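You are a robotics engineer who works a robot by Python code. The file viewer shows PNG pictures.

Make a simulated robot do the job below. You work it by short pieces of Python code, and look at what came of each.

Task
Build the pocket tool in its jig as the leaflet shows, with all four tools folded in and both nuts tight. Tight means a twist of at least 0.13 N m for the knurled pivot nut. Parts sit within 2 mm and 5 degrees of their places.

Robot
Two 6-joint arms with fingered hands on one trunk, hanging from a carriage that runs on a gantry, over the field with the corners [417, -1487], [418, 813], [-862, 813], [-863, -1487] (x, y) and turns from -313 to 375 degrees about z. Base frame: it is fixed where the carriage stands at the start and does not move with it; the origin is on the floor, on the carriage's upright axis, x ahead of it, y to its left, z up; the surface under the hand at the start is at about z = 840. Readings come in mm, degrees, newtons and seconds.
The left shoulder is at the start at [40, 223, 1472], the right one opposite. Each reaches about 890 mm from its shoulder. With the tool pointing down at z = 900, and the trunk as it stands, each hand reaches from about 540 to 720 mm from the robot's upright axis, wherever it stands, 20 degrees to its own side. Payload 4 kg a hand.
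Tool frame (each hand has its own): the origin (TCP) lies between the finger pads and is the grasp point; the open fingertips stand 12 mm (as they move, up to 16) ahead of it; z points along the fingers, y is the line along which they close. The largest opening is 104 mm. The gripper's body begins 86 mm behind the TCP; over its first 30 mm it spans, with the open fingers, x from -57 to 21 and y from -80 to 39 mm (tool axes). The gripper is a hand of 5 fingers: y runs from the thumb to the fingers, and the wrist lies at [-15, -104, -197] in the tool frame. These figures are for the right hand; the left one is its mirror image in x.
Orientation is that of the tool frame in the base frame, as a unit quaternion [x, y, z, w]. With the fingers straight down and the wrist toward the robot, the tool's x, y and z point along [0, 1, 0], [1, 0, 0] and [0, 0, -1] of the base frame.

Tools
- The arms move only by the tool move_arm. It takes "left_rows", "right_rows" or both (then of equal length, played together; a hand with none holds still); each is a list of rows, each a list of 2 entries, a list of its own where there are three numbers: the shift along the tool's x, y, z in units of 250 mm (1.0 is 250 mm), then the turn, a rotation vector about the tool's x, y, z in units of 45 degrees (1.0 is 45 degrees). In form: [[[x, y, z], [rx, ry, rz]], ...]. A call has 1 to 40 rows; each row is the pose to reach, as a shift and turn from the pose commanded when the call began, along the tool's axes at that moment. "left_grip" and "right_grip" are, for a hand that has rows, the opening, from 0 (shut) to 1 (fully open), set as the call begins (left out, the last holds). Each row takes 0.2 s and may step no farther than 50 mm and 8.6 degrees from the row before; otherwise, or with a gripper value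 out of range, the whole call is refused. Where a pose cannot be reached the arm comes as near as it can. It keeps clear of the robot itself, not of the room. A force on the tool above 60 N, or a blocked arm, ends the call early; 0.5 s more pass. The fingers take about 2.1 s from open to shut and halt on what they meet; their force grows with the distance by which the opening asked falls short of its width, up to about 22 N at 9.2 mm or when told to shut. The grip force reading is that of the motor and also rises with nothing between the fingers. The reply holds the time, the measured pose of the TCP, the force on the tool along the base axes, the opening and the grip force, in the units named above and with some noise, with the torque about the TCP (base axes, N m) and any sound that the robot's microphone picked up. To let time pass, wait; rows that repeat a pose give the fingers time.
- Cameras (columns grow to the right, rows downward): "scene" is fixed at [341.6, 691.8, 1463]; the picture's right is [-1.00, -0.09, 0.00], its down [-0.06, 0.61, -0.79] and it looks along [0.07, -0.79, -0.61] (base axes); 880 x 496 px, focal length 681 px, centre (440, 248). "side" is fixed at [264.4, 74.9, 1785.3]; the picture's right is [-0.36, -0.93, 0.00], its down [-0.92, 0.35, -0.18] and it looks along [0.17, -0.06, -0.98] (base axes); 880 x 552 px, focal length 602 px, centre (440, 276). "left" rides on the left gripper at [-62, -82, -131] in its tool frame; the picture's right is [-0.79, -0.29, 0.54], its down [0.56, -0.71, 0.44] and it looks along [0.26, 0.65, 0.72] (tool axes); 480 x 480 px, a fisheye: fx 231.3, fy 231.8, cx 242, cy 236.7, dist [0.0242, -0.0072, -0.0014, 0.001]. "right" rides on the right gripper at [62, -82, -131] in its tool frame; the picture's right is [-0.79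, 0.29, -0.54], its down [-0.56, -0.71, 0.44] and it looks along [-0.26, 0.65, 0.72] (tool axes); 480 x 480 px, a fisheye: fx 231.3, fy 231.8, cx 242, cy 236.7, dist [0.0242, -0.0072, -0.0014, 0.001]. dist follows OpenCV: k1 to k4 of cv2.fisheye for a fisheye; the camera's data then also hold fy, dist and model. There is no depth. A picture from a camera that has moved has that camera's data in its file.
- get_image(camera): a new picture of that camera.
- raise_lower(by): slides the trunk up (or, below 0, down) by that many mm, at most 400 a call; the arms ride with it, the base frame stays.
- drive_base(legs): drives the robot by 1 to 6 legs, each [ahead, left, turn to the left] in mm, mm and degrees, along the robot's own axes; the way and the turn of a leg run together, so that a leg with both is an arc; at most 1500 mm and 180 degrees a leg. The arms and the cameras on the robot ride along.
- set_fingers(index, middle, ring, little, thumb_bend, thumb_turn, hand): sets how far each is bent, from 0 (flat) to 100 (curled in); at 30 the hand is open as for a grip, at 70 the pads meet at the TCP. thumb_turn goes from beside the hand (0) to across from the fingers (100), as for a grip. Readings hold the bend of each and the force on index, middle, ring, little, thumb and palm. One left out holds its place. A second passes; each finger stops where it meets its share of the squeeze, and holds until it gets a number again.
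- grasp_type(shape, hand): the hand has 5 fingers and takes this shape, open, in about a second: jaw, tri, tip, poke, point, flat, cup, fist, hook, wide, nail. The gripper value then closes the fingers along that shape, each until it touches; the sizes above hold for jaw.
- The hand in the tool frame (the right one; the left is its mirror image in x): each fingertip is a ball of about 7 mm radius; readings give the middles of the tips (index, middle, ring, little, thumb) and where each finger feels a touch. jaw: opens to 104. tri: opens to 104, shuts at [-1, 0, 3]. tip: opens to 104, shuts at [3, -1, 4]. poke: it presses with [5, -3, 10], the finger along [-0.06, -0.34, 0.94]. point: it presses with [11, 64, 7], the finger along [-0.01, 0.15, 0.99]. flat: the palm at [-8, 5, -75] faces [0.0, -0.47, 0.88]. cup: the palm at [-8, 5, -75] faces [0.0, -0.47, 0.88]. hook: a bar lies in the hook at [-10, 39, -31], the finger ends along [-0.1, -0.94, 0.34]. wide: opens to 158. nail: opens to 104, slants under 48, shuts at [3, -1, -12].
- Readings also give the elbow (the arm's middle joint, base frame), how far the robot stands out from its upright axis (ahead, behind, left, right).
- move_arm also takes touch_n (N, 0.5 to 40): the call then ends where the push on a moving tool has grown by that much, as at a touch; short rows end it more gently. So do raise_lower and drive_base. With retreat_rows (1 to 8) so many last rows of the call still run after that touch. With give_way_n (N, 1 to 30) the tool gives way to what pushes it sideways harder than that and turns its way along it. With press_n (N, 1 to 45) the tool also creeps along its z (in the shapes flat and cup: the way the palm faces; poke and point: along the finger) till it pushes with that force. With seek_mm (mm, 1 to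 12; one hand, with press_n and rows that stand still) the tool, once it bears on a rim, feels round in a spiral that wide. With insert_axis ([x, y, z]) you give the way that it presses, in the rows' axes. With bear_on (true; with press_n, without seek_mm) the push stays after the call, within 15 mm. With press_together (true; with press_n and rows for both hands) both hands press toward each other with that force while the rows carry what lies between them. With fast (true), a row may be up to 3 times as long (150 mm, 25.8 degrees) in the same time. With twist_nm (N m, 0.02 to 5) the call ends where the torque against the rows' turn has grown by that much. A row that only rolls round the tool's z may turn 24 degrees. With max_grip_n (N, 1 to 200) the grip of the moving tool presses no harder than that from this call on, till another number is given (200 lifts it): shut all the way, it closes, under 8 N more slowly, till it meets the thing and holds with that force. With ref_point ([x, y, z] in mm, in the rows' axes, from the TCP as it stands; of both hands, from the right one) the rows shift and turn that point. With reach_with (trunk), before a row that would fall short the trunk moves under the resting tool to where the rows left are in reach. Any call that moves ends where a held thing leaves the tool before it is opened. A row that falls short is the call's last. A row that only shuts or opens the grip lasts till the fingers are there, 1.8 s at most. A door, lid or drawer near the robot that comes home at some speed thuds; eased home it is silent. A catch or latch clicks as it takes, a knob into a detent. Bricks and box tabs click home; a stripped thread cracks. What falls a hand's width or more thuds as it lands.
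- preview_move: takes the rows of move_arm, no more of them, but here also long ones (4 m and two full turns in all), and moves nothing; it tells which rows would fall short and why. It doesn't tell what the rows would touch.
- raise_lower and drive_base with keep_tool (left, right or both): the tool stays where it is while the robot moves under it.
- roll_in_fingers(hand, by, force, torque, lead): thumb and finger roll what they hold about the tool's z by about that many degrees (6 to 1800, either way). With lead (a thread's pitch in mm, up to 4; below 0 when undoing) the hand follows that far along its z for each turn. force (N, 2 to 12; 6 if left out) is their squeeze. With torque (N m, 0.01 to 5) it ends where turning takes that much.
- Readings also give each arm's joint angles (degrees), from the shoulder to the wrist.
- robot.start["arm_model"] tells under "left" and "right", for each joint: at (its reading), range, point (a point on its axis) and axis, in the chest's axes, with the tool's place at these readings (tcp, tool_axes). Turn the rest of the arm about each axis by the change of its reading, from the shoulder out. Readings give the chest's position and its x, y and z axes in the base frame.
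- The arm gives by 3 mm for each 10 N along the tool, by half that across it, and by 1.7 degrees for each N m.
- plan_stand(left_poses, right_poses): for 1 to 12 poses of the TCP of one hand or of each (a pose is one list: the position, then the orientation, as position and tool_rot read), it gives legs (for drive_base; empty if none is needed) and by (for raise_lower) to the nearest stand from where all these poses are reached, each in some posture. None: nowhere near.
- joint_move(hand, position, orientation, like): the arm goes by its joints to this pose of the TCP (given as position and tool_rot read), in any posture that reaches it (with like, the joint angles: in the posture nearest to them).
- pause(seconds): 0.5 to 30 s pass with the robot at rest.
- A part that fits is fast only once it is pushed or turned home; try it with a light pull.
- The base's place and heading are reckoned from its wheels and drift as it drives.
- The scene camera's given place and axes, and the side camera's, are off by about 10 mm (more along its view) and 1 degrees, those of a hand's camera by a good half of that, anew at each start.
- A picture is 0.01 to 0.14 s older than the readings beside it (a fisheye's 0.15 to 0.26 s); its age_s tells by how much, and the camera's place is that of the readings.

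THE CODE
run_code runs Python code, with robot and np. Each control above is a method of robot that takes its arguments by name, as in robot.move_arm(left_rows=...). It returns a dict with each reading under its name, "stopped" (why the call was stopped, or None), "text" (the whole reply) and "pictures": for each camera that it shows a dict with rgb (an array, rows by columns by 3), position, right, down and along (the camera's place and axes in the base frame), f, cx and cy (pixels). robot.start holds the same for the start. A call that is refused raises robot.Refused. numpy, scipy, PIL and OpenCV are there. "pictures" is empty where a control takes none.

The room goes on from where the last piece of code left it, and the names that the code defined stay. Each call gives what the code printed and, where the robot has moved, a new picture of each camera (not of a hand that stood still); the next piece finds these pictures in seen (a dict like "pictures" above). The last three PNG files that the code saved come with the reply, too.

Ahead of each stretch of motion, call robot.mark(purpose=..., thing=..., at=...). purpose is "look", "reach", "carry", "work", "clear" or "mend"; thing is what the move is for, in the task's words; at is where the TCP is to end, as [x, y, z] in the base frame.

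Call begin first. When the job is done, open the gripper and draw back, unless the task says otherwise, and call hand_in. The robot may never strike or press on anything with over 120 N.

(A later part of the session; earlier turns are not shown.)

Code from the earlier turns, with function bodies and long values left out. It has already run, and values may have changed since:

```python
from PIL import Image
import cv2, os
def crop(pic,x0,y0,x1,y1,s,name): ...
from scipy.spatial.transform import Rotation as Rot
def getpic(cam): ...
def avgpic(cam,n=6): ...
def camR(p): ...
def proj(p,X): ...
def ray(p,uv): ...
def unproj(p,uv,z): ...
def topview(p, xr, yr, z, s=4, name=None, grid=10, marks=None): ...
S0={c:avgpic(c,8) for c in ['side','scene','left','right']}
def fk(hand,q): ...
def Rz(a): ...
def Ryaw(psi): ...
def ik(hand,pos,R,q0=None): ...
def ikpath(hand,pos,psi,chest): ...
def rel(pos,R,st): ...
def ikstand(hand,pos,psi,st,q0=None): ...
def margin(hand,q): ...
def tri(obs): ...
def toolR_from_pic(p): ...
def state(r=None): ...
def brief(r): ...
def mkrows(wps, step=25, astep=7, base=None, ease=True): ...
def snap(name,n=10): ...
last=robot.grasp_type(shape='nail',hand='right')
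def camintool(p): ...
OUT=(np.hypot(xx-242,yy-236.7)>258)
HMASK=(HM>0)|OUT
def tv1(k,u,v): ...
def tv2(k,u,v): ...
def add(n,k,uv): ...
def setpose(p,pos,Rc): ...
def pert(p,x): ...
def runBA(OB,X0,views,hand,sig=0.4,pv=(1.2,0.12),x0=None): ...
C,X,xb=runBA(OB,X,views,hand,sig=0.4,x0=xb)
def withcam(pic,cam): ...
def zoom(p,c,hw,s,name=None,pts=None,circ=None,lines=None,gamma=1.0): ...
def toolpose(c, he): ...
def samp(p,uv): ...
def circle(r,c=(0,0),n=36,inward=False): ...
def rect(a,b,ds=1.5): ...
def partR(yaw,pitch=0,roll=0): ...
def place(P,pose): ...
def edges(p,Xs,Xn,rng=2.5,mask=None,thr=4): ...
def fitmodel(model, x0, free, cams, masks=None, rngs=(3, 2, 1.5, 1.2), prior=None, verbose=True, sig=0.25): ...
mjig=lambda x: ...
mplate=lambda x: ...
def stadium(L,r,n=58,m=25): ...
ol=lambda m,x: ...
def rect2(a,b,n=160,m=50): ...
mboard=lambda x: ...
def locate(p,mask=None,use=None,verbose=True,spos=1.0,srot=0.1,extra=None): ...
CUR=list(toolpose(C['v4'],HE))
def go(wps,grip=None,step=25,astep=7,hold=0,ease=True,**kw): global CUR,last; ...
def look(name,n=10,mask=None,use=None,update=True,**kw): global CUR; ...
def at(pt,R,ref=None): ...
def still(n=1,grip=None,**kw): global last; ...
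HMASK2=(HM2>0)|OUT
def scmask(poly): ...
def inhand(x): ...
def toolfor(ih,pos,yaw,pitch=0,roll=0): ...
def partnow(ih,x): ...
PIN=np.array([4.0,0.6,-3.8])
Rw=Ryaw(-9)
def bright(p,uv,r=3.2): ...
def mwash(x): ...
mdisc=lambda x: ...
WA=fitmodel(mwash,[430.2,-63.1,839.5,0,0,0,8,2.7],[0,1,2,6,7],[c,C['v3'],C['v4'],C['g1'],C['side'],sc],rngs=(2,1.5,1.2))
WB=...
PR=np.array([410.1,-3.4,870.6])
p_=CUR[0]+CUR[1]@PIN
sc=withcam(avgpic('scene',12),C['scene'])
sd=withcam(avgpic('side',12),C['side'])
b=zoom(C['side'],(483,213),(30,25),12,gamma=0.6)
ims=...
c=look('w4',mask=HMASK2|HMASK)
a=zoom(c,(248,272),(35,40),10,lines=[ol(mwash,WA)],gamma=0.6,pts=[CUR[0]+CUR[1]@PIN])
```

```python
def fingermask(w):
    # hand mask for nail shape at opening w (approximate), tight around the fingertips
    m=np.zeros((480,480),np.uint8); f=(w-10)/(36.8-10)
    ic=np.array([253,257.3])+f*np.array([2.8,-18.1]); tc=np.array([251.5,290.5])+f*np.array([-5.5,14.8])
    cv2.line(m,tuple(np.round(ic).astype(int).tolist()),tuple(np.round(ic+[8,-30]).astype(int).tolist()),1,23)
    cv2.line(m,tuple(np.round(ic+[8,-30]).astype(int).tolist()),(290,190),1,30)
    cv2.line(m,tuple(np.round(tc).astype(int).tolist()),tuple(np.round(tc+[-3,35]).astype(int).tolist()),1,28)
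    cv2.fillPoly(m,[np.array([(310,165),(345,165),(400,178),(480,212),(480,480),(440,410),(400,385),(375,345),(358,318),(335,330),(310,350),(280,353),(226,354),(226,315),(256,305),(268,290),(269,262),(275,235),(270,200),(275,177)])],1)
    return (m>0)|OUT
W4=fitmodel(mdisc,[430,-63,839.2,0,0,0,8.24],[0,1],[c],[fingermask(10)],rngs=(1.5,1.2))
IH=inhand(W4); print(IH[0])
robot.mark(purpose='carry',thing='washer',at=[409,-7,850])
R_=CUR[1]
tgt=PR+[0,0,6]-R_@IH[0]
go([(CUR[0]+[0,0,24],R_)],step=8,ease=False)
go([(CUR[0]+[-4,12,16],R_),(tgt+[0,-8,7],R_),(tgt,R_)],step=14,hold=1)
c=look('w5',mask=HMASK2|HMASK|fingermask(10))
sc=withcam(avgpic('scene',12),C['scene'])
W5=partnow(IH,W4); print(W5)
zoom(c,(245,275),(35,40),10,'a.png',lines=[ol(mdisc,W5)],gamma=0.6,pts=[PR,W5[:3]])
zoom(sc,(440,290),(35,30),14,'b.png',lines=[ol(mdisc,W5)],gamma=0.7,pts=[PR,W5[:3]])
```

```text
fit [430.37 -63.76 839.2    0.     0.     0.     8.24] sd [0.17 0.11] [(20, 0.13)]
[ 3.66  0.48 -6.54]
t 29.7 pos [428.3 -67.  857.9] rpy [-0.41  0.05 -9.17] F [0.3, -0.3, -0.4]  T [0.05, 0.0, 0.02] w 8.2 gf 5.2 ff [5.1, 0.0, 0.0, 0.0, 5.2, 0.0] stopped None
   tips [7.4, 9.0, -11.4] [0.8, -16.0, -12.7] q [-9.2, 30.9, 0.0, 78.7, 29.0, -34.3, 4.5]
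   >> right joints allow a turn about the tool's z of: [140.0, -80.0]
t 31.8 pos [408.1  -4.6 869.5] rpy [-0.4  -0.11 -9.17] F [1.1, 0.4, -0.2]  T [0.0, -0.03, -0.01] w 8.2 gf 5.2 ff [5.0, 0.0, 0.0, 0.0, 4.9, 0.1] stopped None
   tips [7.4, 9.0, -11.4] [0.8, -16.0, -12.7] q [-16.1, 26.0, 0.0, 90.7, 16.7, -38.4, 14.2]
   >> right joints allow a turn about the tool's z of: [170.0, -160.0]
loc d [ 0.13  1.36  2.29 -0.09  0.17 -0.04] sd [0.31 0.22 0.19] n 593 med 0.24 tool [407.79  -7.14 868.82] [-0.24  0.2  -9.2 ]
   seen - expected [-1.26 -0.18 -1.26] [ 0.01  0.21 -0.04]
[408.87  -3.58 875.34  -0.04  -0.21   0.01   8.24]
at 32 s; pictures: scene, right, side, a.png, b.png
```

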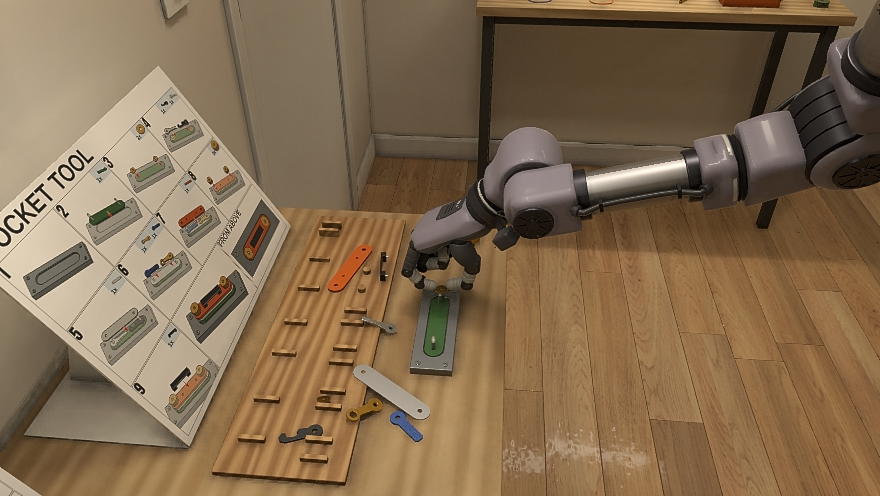

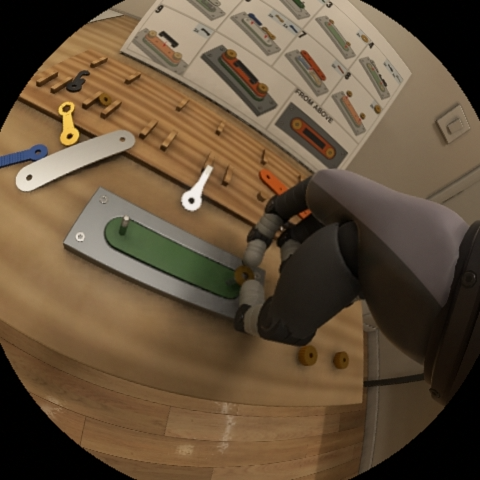

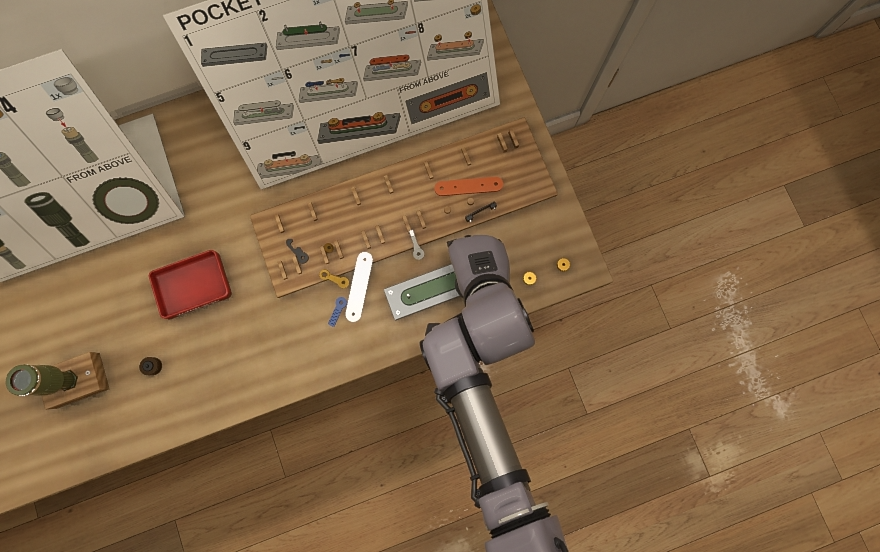

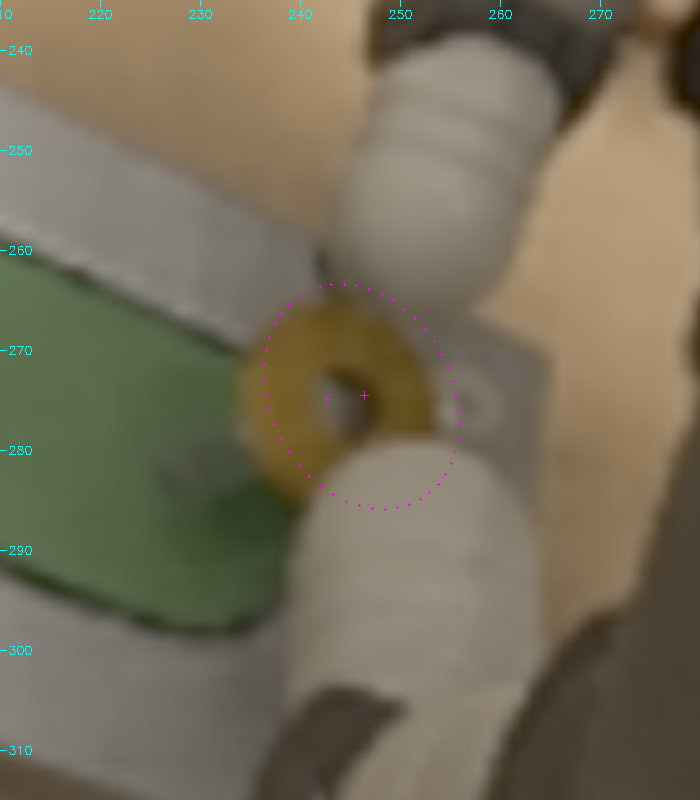

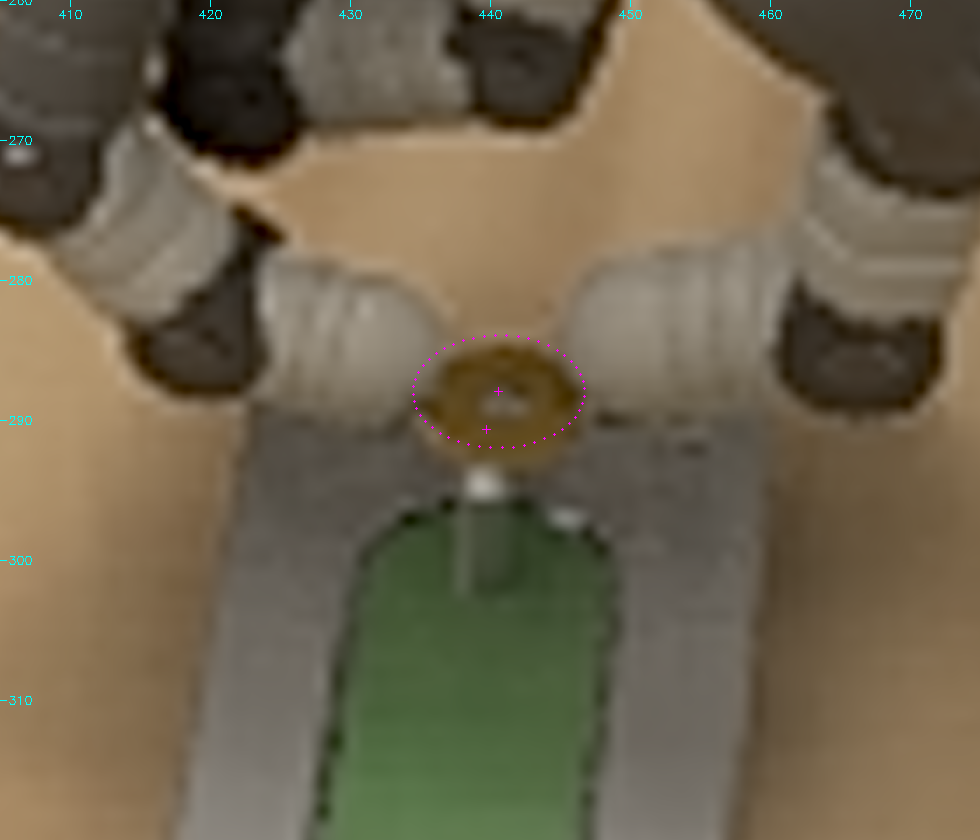

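```python
def mwash2(x): 
    a=circle(x[6],n=64); return a
msc=scmask([(300,100),(600,100),(600,281),(300,281)])
x0=W5.copy(); x0[1]+=1.2; x0[2]-=0.8
fm=fingermask(8.2)
Wa=fitmodel(mwash2,x0,[0,1,2],[c,sc],[fm,msc],rngs=(2,1.5,1.2))
Wb=fitmodel(mwash2,x0,[0,1,2,4,5],[c,sc],[fm,msc],rngs=(2,1.5,1.2))
print(inhand(Wa)[0],inhand(Wb)[0])
print(tri([(c,(244.2,275.7)),(sc,(440.8,288.4))]))
zoom(c,(245,275),(25,25),16,'a.png',lines=[ol(mdisc,Wb),place(circle(2.7)[0],Wb)],gamma=0.5,pts=[PR,Wb[:3]])
zoom(sc,(440,290),(20,15),20,'b.png',lines=[ol(mdisc,Wb),place(circle(2.7)[0],Wb)],gamma=0.6,pts=[PR,Wb[:3]])
```

```text
fit [407.54  -2.78 874.73  -0.04  -0.21   0.01   8.24] sd [0.17 0.21 0.29] [(28, 0.22), (61, 0.27)]
fit [407.71  -2.85 874.39  -0.04   4.14   0.14   8.24] sd [0.16 0.22 0.3  1.53 1.26] [(30, 0.27), (63, 0.3)]
[ 4.25 -0.96 -5.93] [ 4.2  -0.78 -5.59]
[408.33  -3.13 874.29]
at 32 s; pictures: a.png, b.png
```

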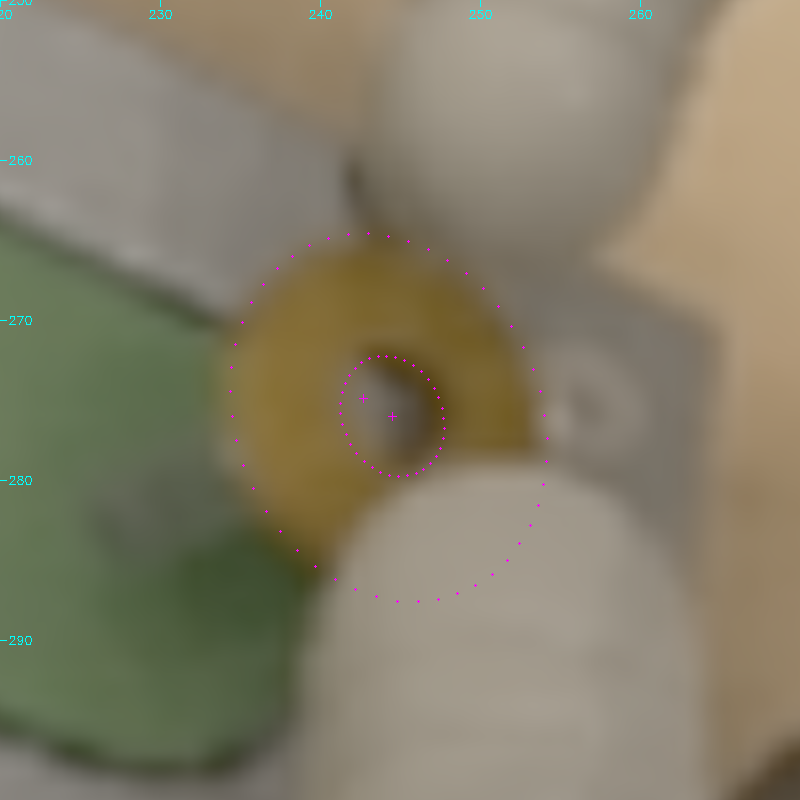

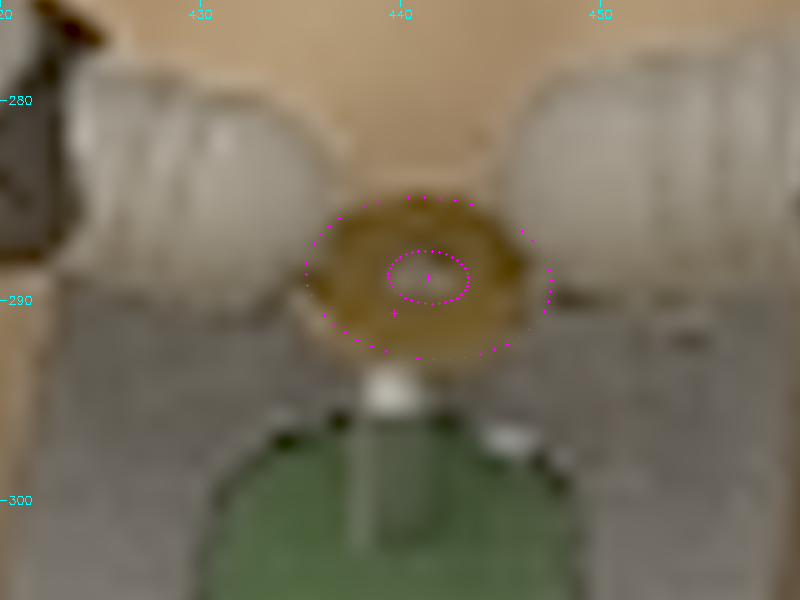

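```python
def cmap(p,kind):
    s=(p['f32'] if p.get('f32') is not None else p['rgb']).astype(np.float32); R,G,B=s[...,0],s[...,1],s[...,2]; T=R+G+B+20
    v={'brass':(R-B)/T*500,'blue':(B-R)/T*400+128,'orange':(R-G)/T*500+50,'green':(G-R)/T*600+128}[kind]
    q=dict(p); q['f32']=np.repeat(v[...,None],3,2)/1.0; q['rgb']=np.clip(q['f32'],0,255).astype(np.uint8); return q
cb,sb=cmap(c,'brass'),cmap(sc,'brass')
x0=W5.copy(); x0[:3]=[408.3,-2.9,873.8]; x0[6]=8.2
fm2=np.zeros((480,480),np.uint8); cv2.circle(fm2,(251,291),14,1,-1); fm2=fm2>0
ms2=np.zeros((496,880),np.uint8); cv2.circle(ms2,(431,285),7,1,-1); cv2.circle(ms2,(451,284),7,1,-1); ms2=ms2>0
Wa=fitmodel(mwash2,x0,[0,1,2],[cb,sb],[fm2,ms2],rngs=(2,1.5,1.2))
Wb=fitmodel(mwash2,x0,[0,1,2,4,5,6],[cb,sb],[fm2,ms2],rngs=(2,1.5,1.2))
print(inhand(Wa)[0],inhand(Wb)[0])
a=zoom(cb,(245,275),(20,20),16,lines=[ol(mdisc,Wb)],pts=[PR,Wb[:3]])
b=zoom(sb,(440,290),(16,16),20,lines=[ol(mdisc,Wb)],pts=[PR,Wb[:3]])
Image.fromarray(np.hstack([a,b])).save('a.png')
```

```text
fit [407.35  -2.89 874.58  -0.04  -0.21   0.01   8.2 ] sd [0.18 0.21 0.28] [(37, 0.24), (37, 0.21)]
fit [407.69  -1.85 875.24  -0.04   2.43  -9.75   7.21] sd [0.17 0.32 0.34 1.99 3.09 0.21] [(41, 0.1), (43, 0.18)]
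[ 4.11 -1.13 -5.78] [ 5.18 -0.96 -6.44]
at 32 s; pictures: a.png
```

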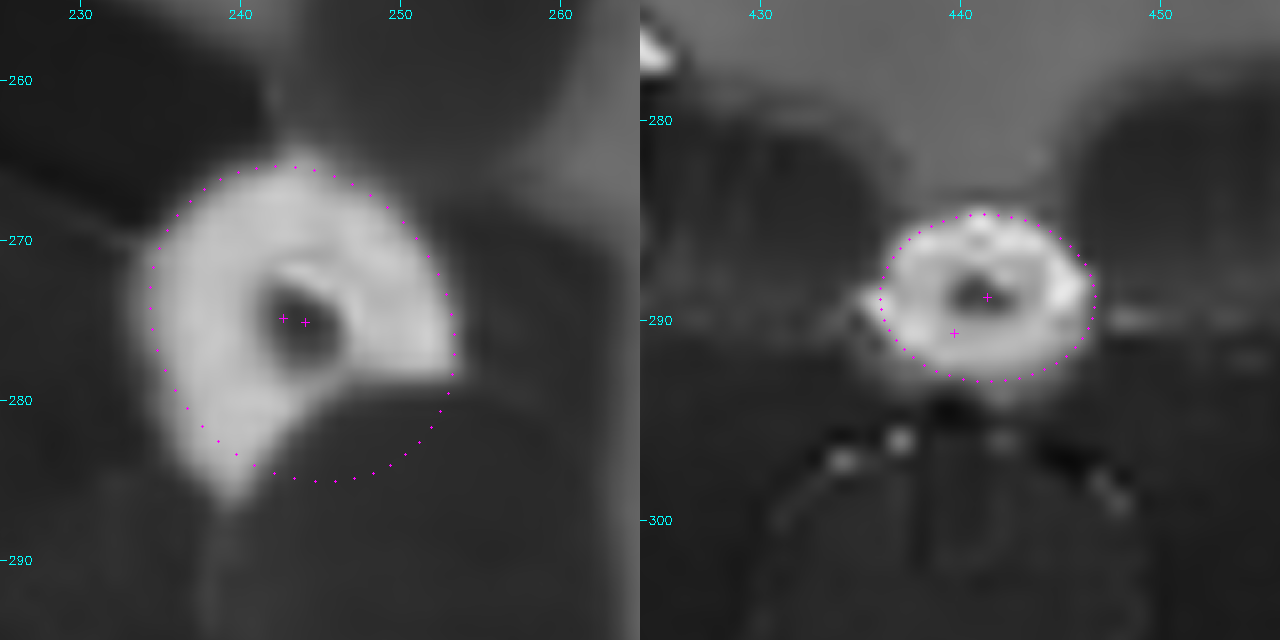

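```python
def dark(p,uv,r=3.2):
    q=dict(p); q['f32']=255-(p['f32'] if p.get('f32') is not None else p['rgb'].astype(np.float32)); return bright(q,uv,r)
u1=dark(cb,(243.9,275.3),3.0); u2=dark(sb,(440.8,288.9),2.2); H=tri([(c,u1),(sc,u2)]); print(u1,u2,H,proj(c,H),proj(sc,H))
HI=CUR[1].T@(H-CUR[0]); print(HI)
go([(PR+[0,0,2.2]-CUR[1]@HI,CUR[1])],step=2,hold=1)
c=look('w6',mask=HMASK2|HMASK|fingermask(10))
sc=withcam(avgpic('scene',12),C['scene']); cb,sb=cmap(c,'brass'),cmap(sc,'brass')
Hn=CUR[0]+CUR[1]@HI
u1=dark(cb,proj(c,Hn),3.0); u2=dark(sb,proj(sc,Hn),2.2); H=tri([(c,u1),(sc,u2)]); print(Hn,u1,u2,H)
a=zoom(c,(245,275),(20,20),16,pts=[PR,Hn],gamma=0.5); b=zoom(sc,(440,290),(16,16),20,pts=[PR,Hn],gamma=0.6)
Image.fromarray(np.hstack([a,b])).save('a.png')
```

```text
[243.92 275.29] [440.93 288.81] [408.25  -2.59 874.32] [244.29 275.18] [441. 289.]
[ 4.54 -0.28 -5.52]
t 32.4 pos [409.6  -7.2 870.3] rpy [-0.41  0.05 -9.17] F [1.3, 0.6, -0.2]  T [-0.02, 0.01, 0.01] w 8.2 gf 5.1 ff [4.9, 0.1, 0.1, 0.0, 5.0, 0.1] stopped None
   tips [7.4, 9.0, -11.4] [0.8, -16.0, -12.7] q [-15.8, 26.0, 0.0, 90.3, 16.9, -38.3, 13.9]
   >> right joints allow a turn about the tool's z of: [170.0, -160.0]
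loc d [-1.09  0.68  1.09 -0.06  0.26 -0.13] sd [0.32 0.22 0.18] n 593 med 0.24 tool [409.06  -7.13 868.12] [-0.24  0.26 -9.16]
   seen - expected [-0.57  0.81  0.82] [0.   0.05 0.04]
[409.53  -2.59 873.62] [244.14 275.96] [440.09 289.07] [409.4   -3.13 873.24]
at 32 s; pictures: scene, side, a.png
```

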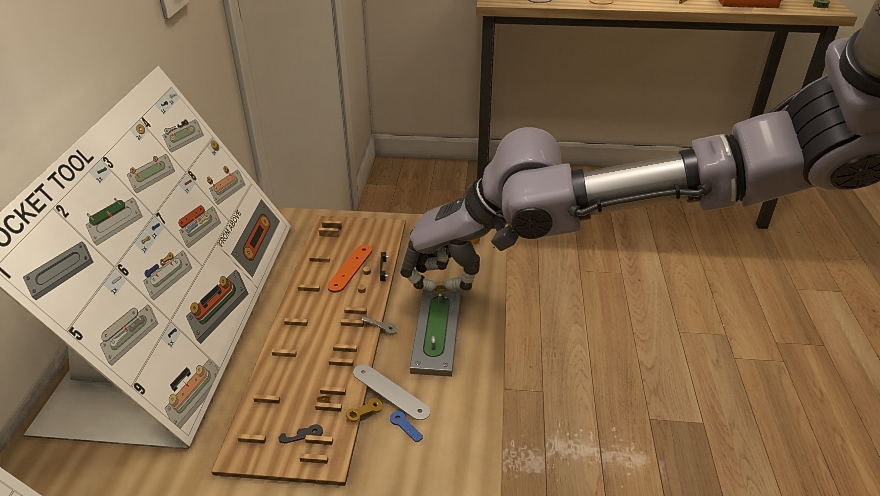

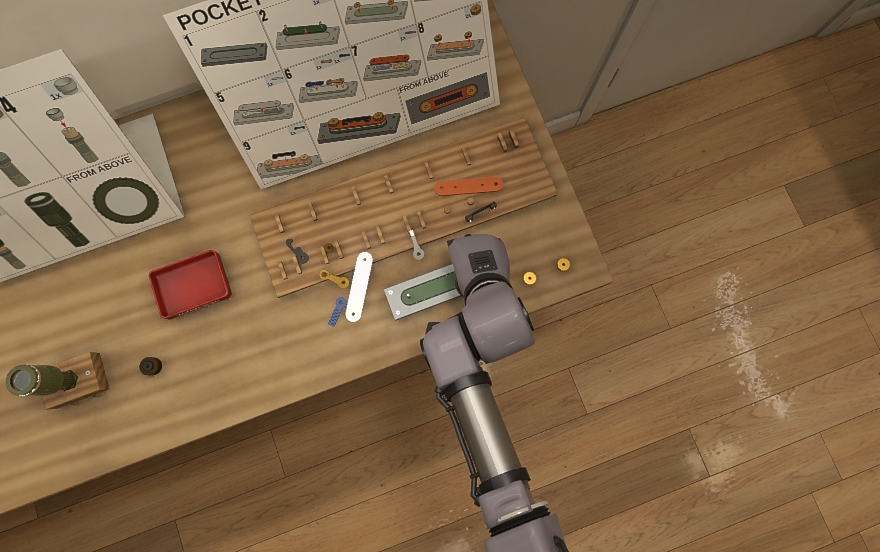

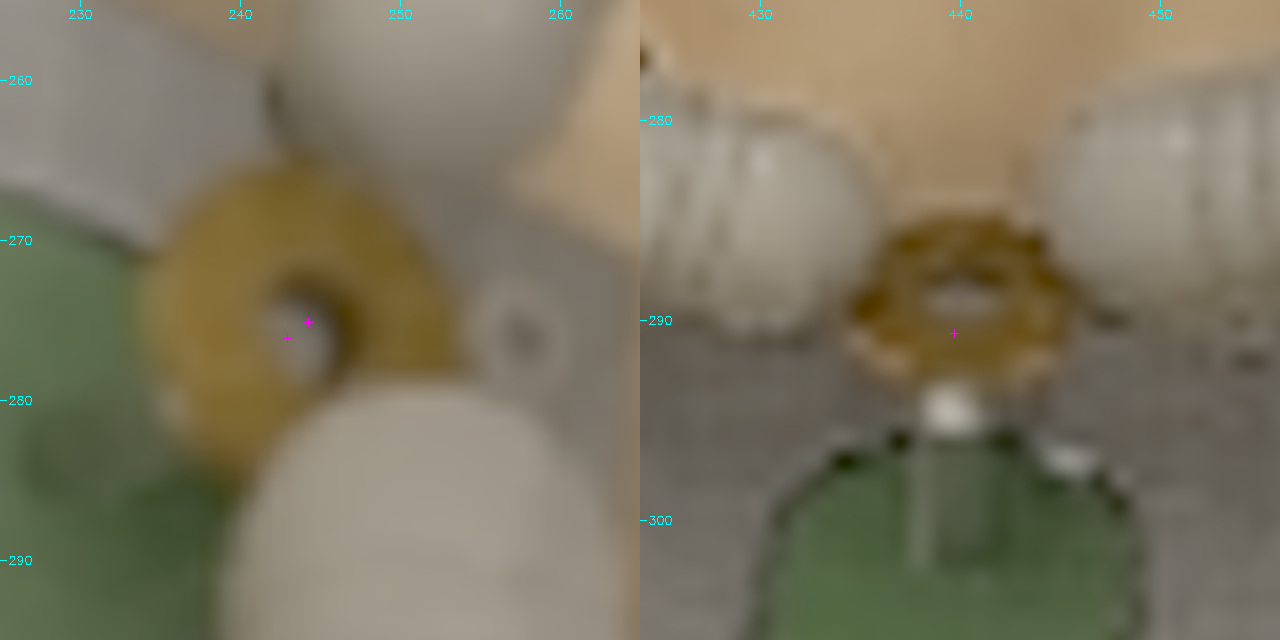

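```python
def rowsof(pts,R):
    p0,Rb=CUR; rv=(np.degrees(Rot.from_matrix(Rb.T@R).as_rotvec())/45).tolist()
    return [[(Rb.T@(np.array(p)-p0)/250).tolist(),rv] for p in pts]
def descend(dxy,dz,R=None,slow=6,s1=1.2,s2=3.0,touch=2.5,**kw):
    global last,CUR
    R=CUR[1] if R is None else R
    zs=list(np.arange(s1,min(slow,dz),s1)); z=zs[-1] if zs else 0
    while z+s2<dz-2: z+=s2; zs.append(z)
    while z<dz: z=min(z+s1,dz); zs.append(z)
    pts=[CUR[0]+[dxy[0],dxy[1],-z] for z in [0.3]+zs]
    last=robot.move_arm(right_rows=rowsof(pts,R),touch_n=touch,**kw); brief(last); print('   rows',len(pts),'touch',last.get('right_touch')); CUR=[pts[-1],R]
descend((0.6,-0.4),23)
c=look('w7',mask=HMASK2|HMASK|fingermask(10))
sc=withcam(avgpic('scene',12),C['scene']); Hn=CUR[0]+CUR[1]@HI; print(Hn)
a=zoom(c,(245,275),(30,30),12,pts=[PR,Hn],gamma=0.5); b=zoom(sc,(440,297),(18,18),20,pts=[PR,Hn],gamma=0.6)
Image.fromarray(np.hstack([a,b])).save('a.png')
```

```text
t 35.7 pos [412.2  -8.  848.4] rpy [-0.41  0.05 -9.17] F [-0.7, 0.9, 1.7]  T [0.03, -0.01, 0.0] w 7.9 gf 4.9 ff [4.6, 0.0, 0.0, 0.0, 6.3, 0.1] stopped stopped in row 13 (right hand): the force on the tool changed by as much as was asked; the commanded pose now lies on the row's line, as far along as the tool got
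   tips [7.4, 9.0, -11.4] [0.1, -16.1, -12.0] q [-13.6, 24.1, 0.0, 85.1, 17.4, -35.4, 11.0]
   >> right joints allow a turn about the tool's z of: [180.0, -120.0]
   >> stopped in row 13 (right hand): the force on the tool changed by as much as was asked; the commanded pose now lies on the row's line, as far along as the tool got
   rows 13 touch [[7.8, 4.5, -5.0], None, None, None, [3.8, -10.6, -3.5]]
loc d [ 0.73  1.13  2.   -0.13  0.19 -0.06] sd [0.29 0.19 0.18] n 569 med 0.27 tool [411.23  -8.69 846.66] [-0.17  0.22 -9.15]
   seen - expected [ 1.57 -1.15  1.55] [ 0.06 -0.04  0.01]
[411.69  -4.15 852.17]
at 36 s; pictures: scene, right, side, a.png
```

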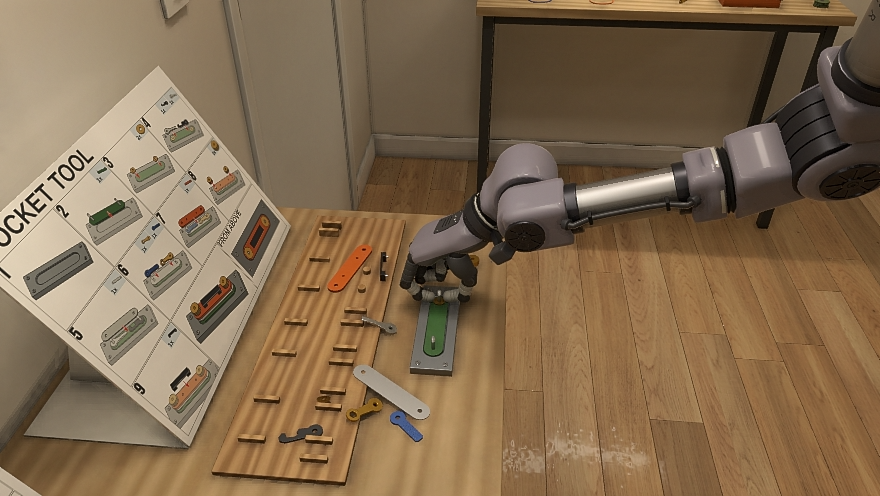

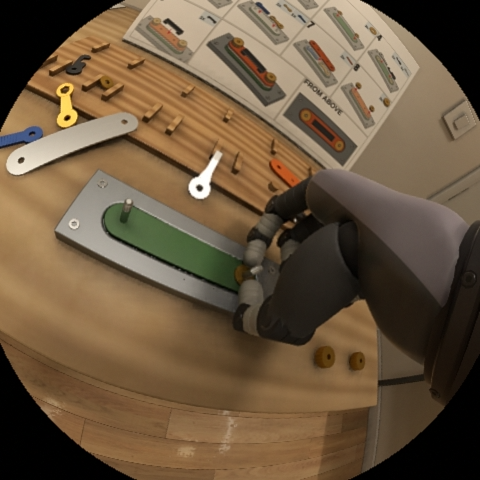

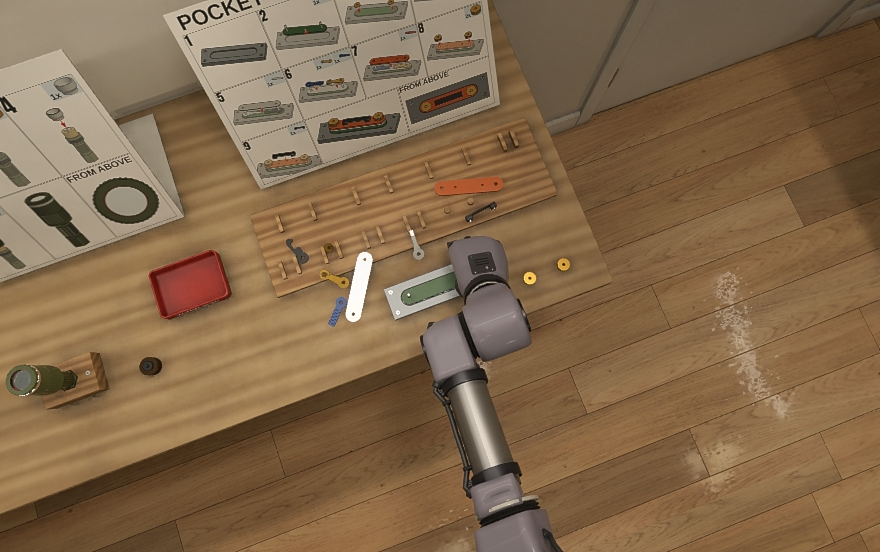

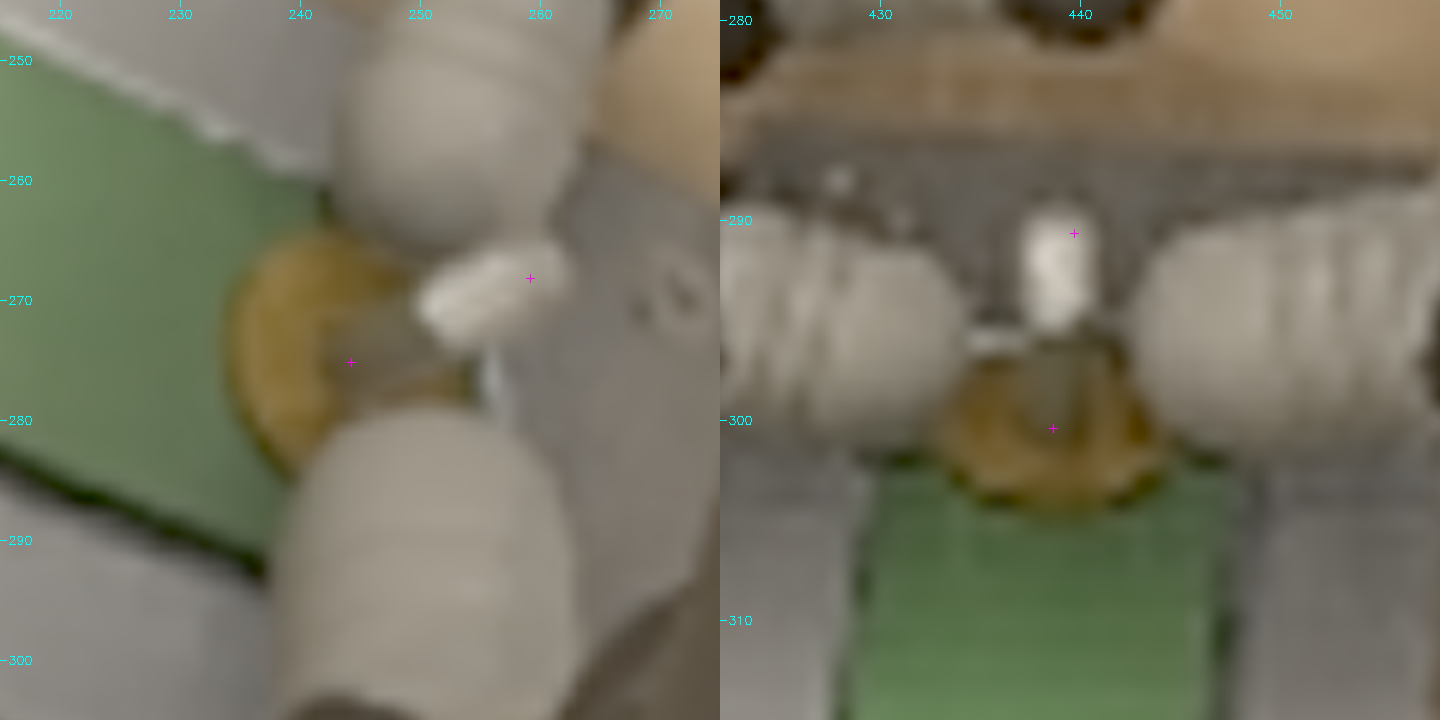

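```python
def Rx(a): return Rot.from_euler('x',a,degrees=True).as_matrix()
def Ry(a): return Rot.from_euler('y',a,degrees=True).as_matrix()
robot.mark(purpose='clear',thing='washer',at=[411,-8,876])
still(1,grip=0.21)
RB=Rx(21)@Ryaw(-9.5); print(RB[:,2])
tg=at((530.2,178.6,868),RB)
print(robot.preview_move(right_rows=mkrows([(CUR[0]+[0,0,32],CUR[1]),tg,at((530.2,178.6,848),RB)],base=CUR))['text'])
go([(CUR[0]+[0,0,30],CUR[1])],step=12,ease=False)
robot.mark(purpose='reach',thing='second washer',at=at((530.2,178.6,849),RB)[0].round(0).tolist())
go([(CUR[0]+[15,25,12],Rx(3)@CUR[1]),(tg[0]+[-6,-10,22],RB),tg],step=25,hold=1)
c=look('b1',mask=fingermask(22))
sc=withcam(avgpic('scene',12),C['scene'])
zoom(c,(235,270),(70,70),9,'a.png',lines=[ol(mdisc,WB)],gamma=0.6,pts=[CUR[0]+CUR[1]@PIN])
zoom(sc,(335,385),(60,45),11,'b.png',lines=[ol(mdisc,WB)],gamma=0.7)
```

```text
t 37.2 pos [412.1  -7.9 847.9] rpy [-0.41  0.05 -9.17] F [0.4, 0.3, 0.7] [0.02, 0.03, 0.54] T [0.0, 0.03, 0.03] w 22.8 gf 0.1 ff [0.1, 0.1, 0.1, 0.1, 0.8, 0.1] stopped None
   tips [7.0, 17.3, -11.1] [0.8, -20.1, -12.6] q [-13.6, 24.1, 0.0, 85.0, 17.4, -35.4, 11.0]
   >> right joints allow a turn about the tool's z of: [180.0, -120.0]
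   touch [None, None, None, None, [4.5, -15.6, -4.1]]
[ 0.    0.36 -0.93]
every row is in reach
right fingertips at the last pose, as now bent (base frame): [[546.0, 178.0, 856.0], [523.0, 152.0, 886.0], [517.0, 135.0, 888.0], [511.0, 119.0, 888.0], [508.0, 178.0, 858.0]]
t 38.3 pos [409.7  -7.7 877.4] rpy [-0.48 -0.04 -9.33] F [-1.0, 0.0, 0.0]  T [0.0, 0.01, -0.03] w 22.3 gf 0.0 ff [0.1, 0.0, 0.0, 0.0, 0.0, 0.0] stopped None
   tips [7.0, 17.3, -11.1] [0.8, -19.2, -13.5] q [-16.2, 26.8, 0.0, 91.9, 16.9, -39.4, 14.9]
   >> right joints allow a turn about the tool's z of: [170.0, -160.0]
t 41.0 pos [526.7 178.6 864.1] rpy [20.67  3.35 -8.38] F [-0.2, -0.2, -0.5]  T [0.05, 0.01, 0.0] w 22.3 gf 0.0 ff [0.0, 0.1, 0.0, 0.0, 0.0, 0.0] stopped None
   tips [7.0, 17.3, -11.1] [0.8, -19.2, -13.5] q [4.2, 6.8, 0.0, 78.9, 23.8, -47.5, 6.6]
   >> right joints allow a turn about the tool's z of: [120.0, -70.0]
loc d [ 0.04 -1.11  0.27 -0.05  0.07  0.1 ] sd [0.29 0.25 0.22] n 382 med 0.15 tool [528.01 178.03 865.03] [20.51  3.21 -8.31]
   seen - expected [-0.94  1.66  1.95] [-0.25 -0.14  0.58]
at 41 s; pictures: scene, right, side, a.png, b.png
```

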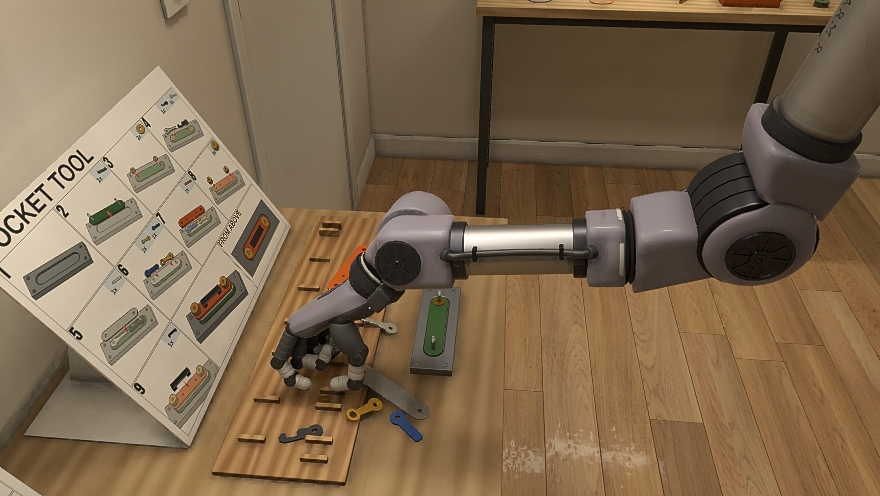

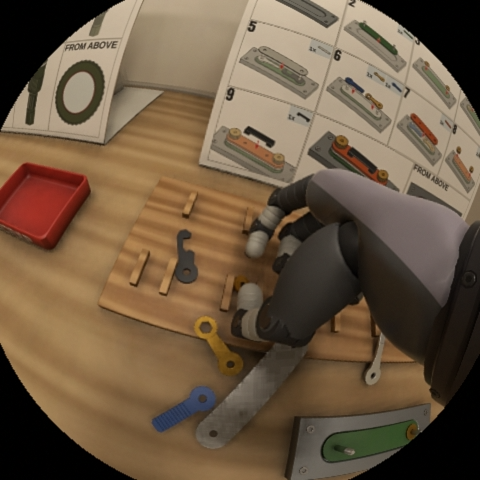

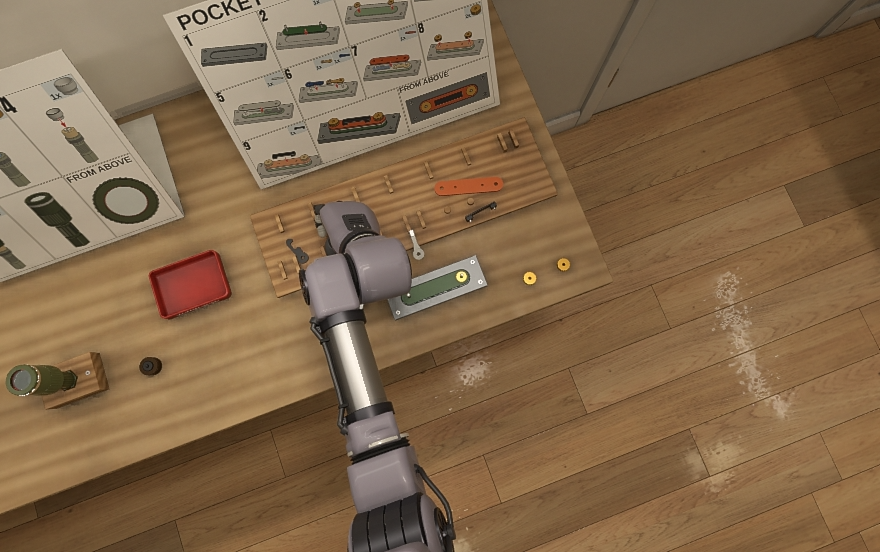

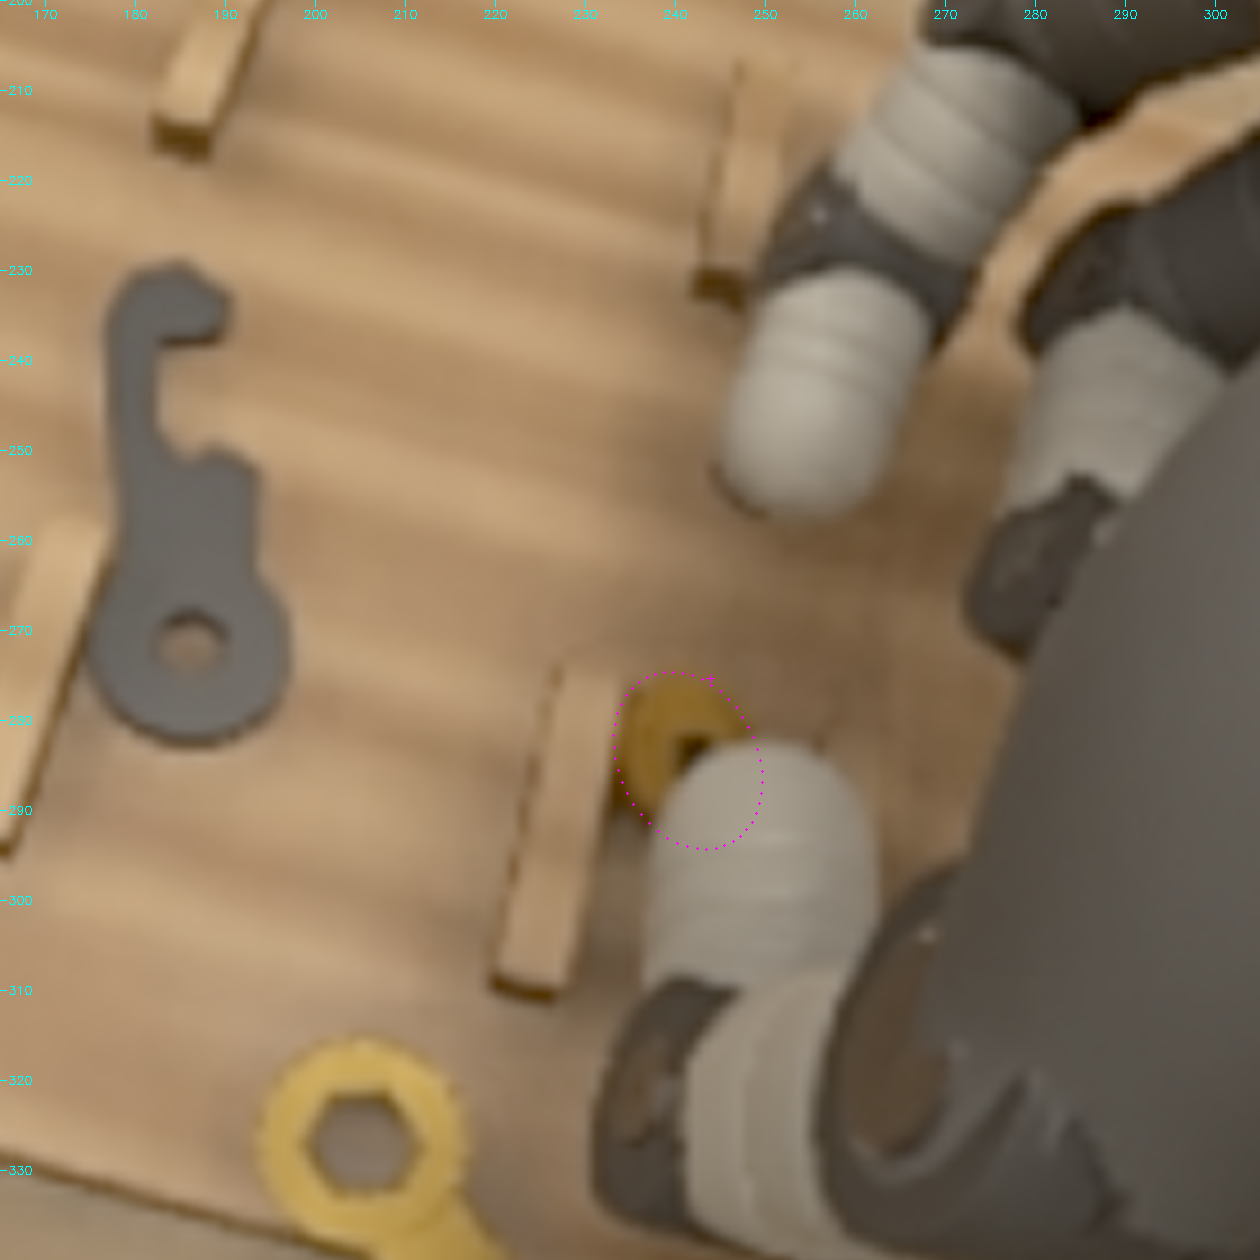

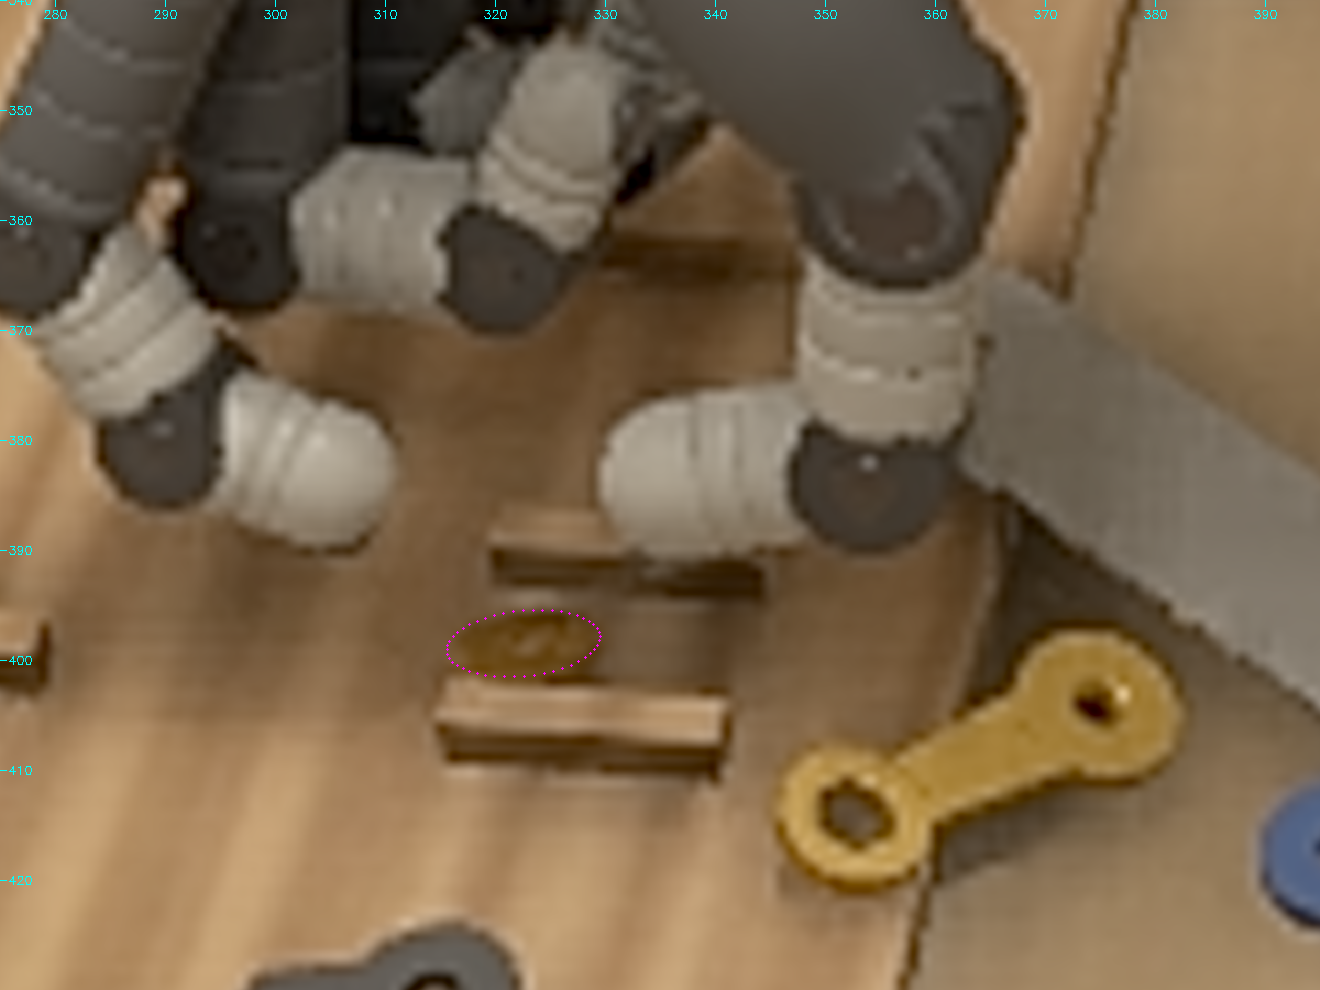

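```python
ks=['v1','v2','v3','v4','g1','g7','w5','b1','side','l0']
cc=[cmap(C[k],'brass') for k in ks]; mm=[None]*7+[fingermask(22),None,None]
WB2=fitmodel(mdisc,WB,[0,1,2,4,5,6],cc,mm,rngs=(1.5,1.2))
ims=[zoom(q,proj(q,WB[:3]),(15,15),10,lines=[ol(mdisc,WB2)]) for q in cc]
Image.fromarray(np.vstack([np.hstack(ims[:5]),np.hstack(ims[5:])])).save('a.png')
topview(c,(400,580),(130,270),848,7,'b.png',10)
```

```text
fit [530.03 177.97 852.41  90.    24.69   0.3    7.74] sd [0.09 0.05 0.09 0.66 0.63 0.05] [(48, 0.6), (48, 0.39), (48, 0.19), (48, 0.21), (48, 0.16), (48, 0.2), (48, 0.26), (28, 0.17), (48, 0.12), (48, 0.12)]
at 41 s; pictures: a.png, b.png
```

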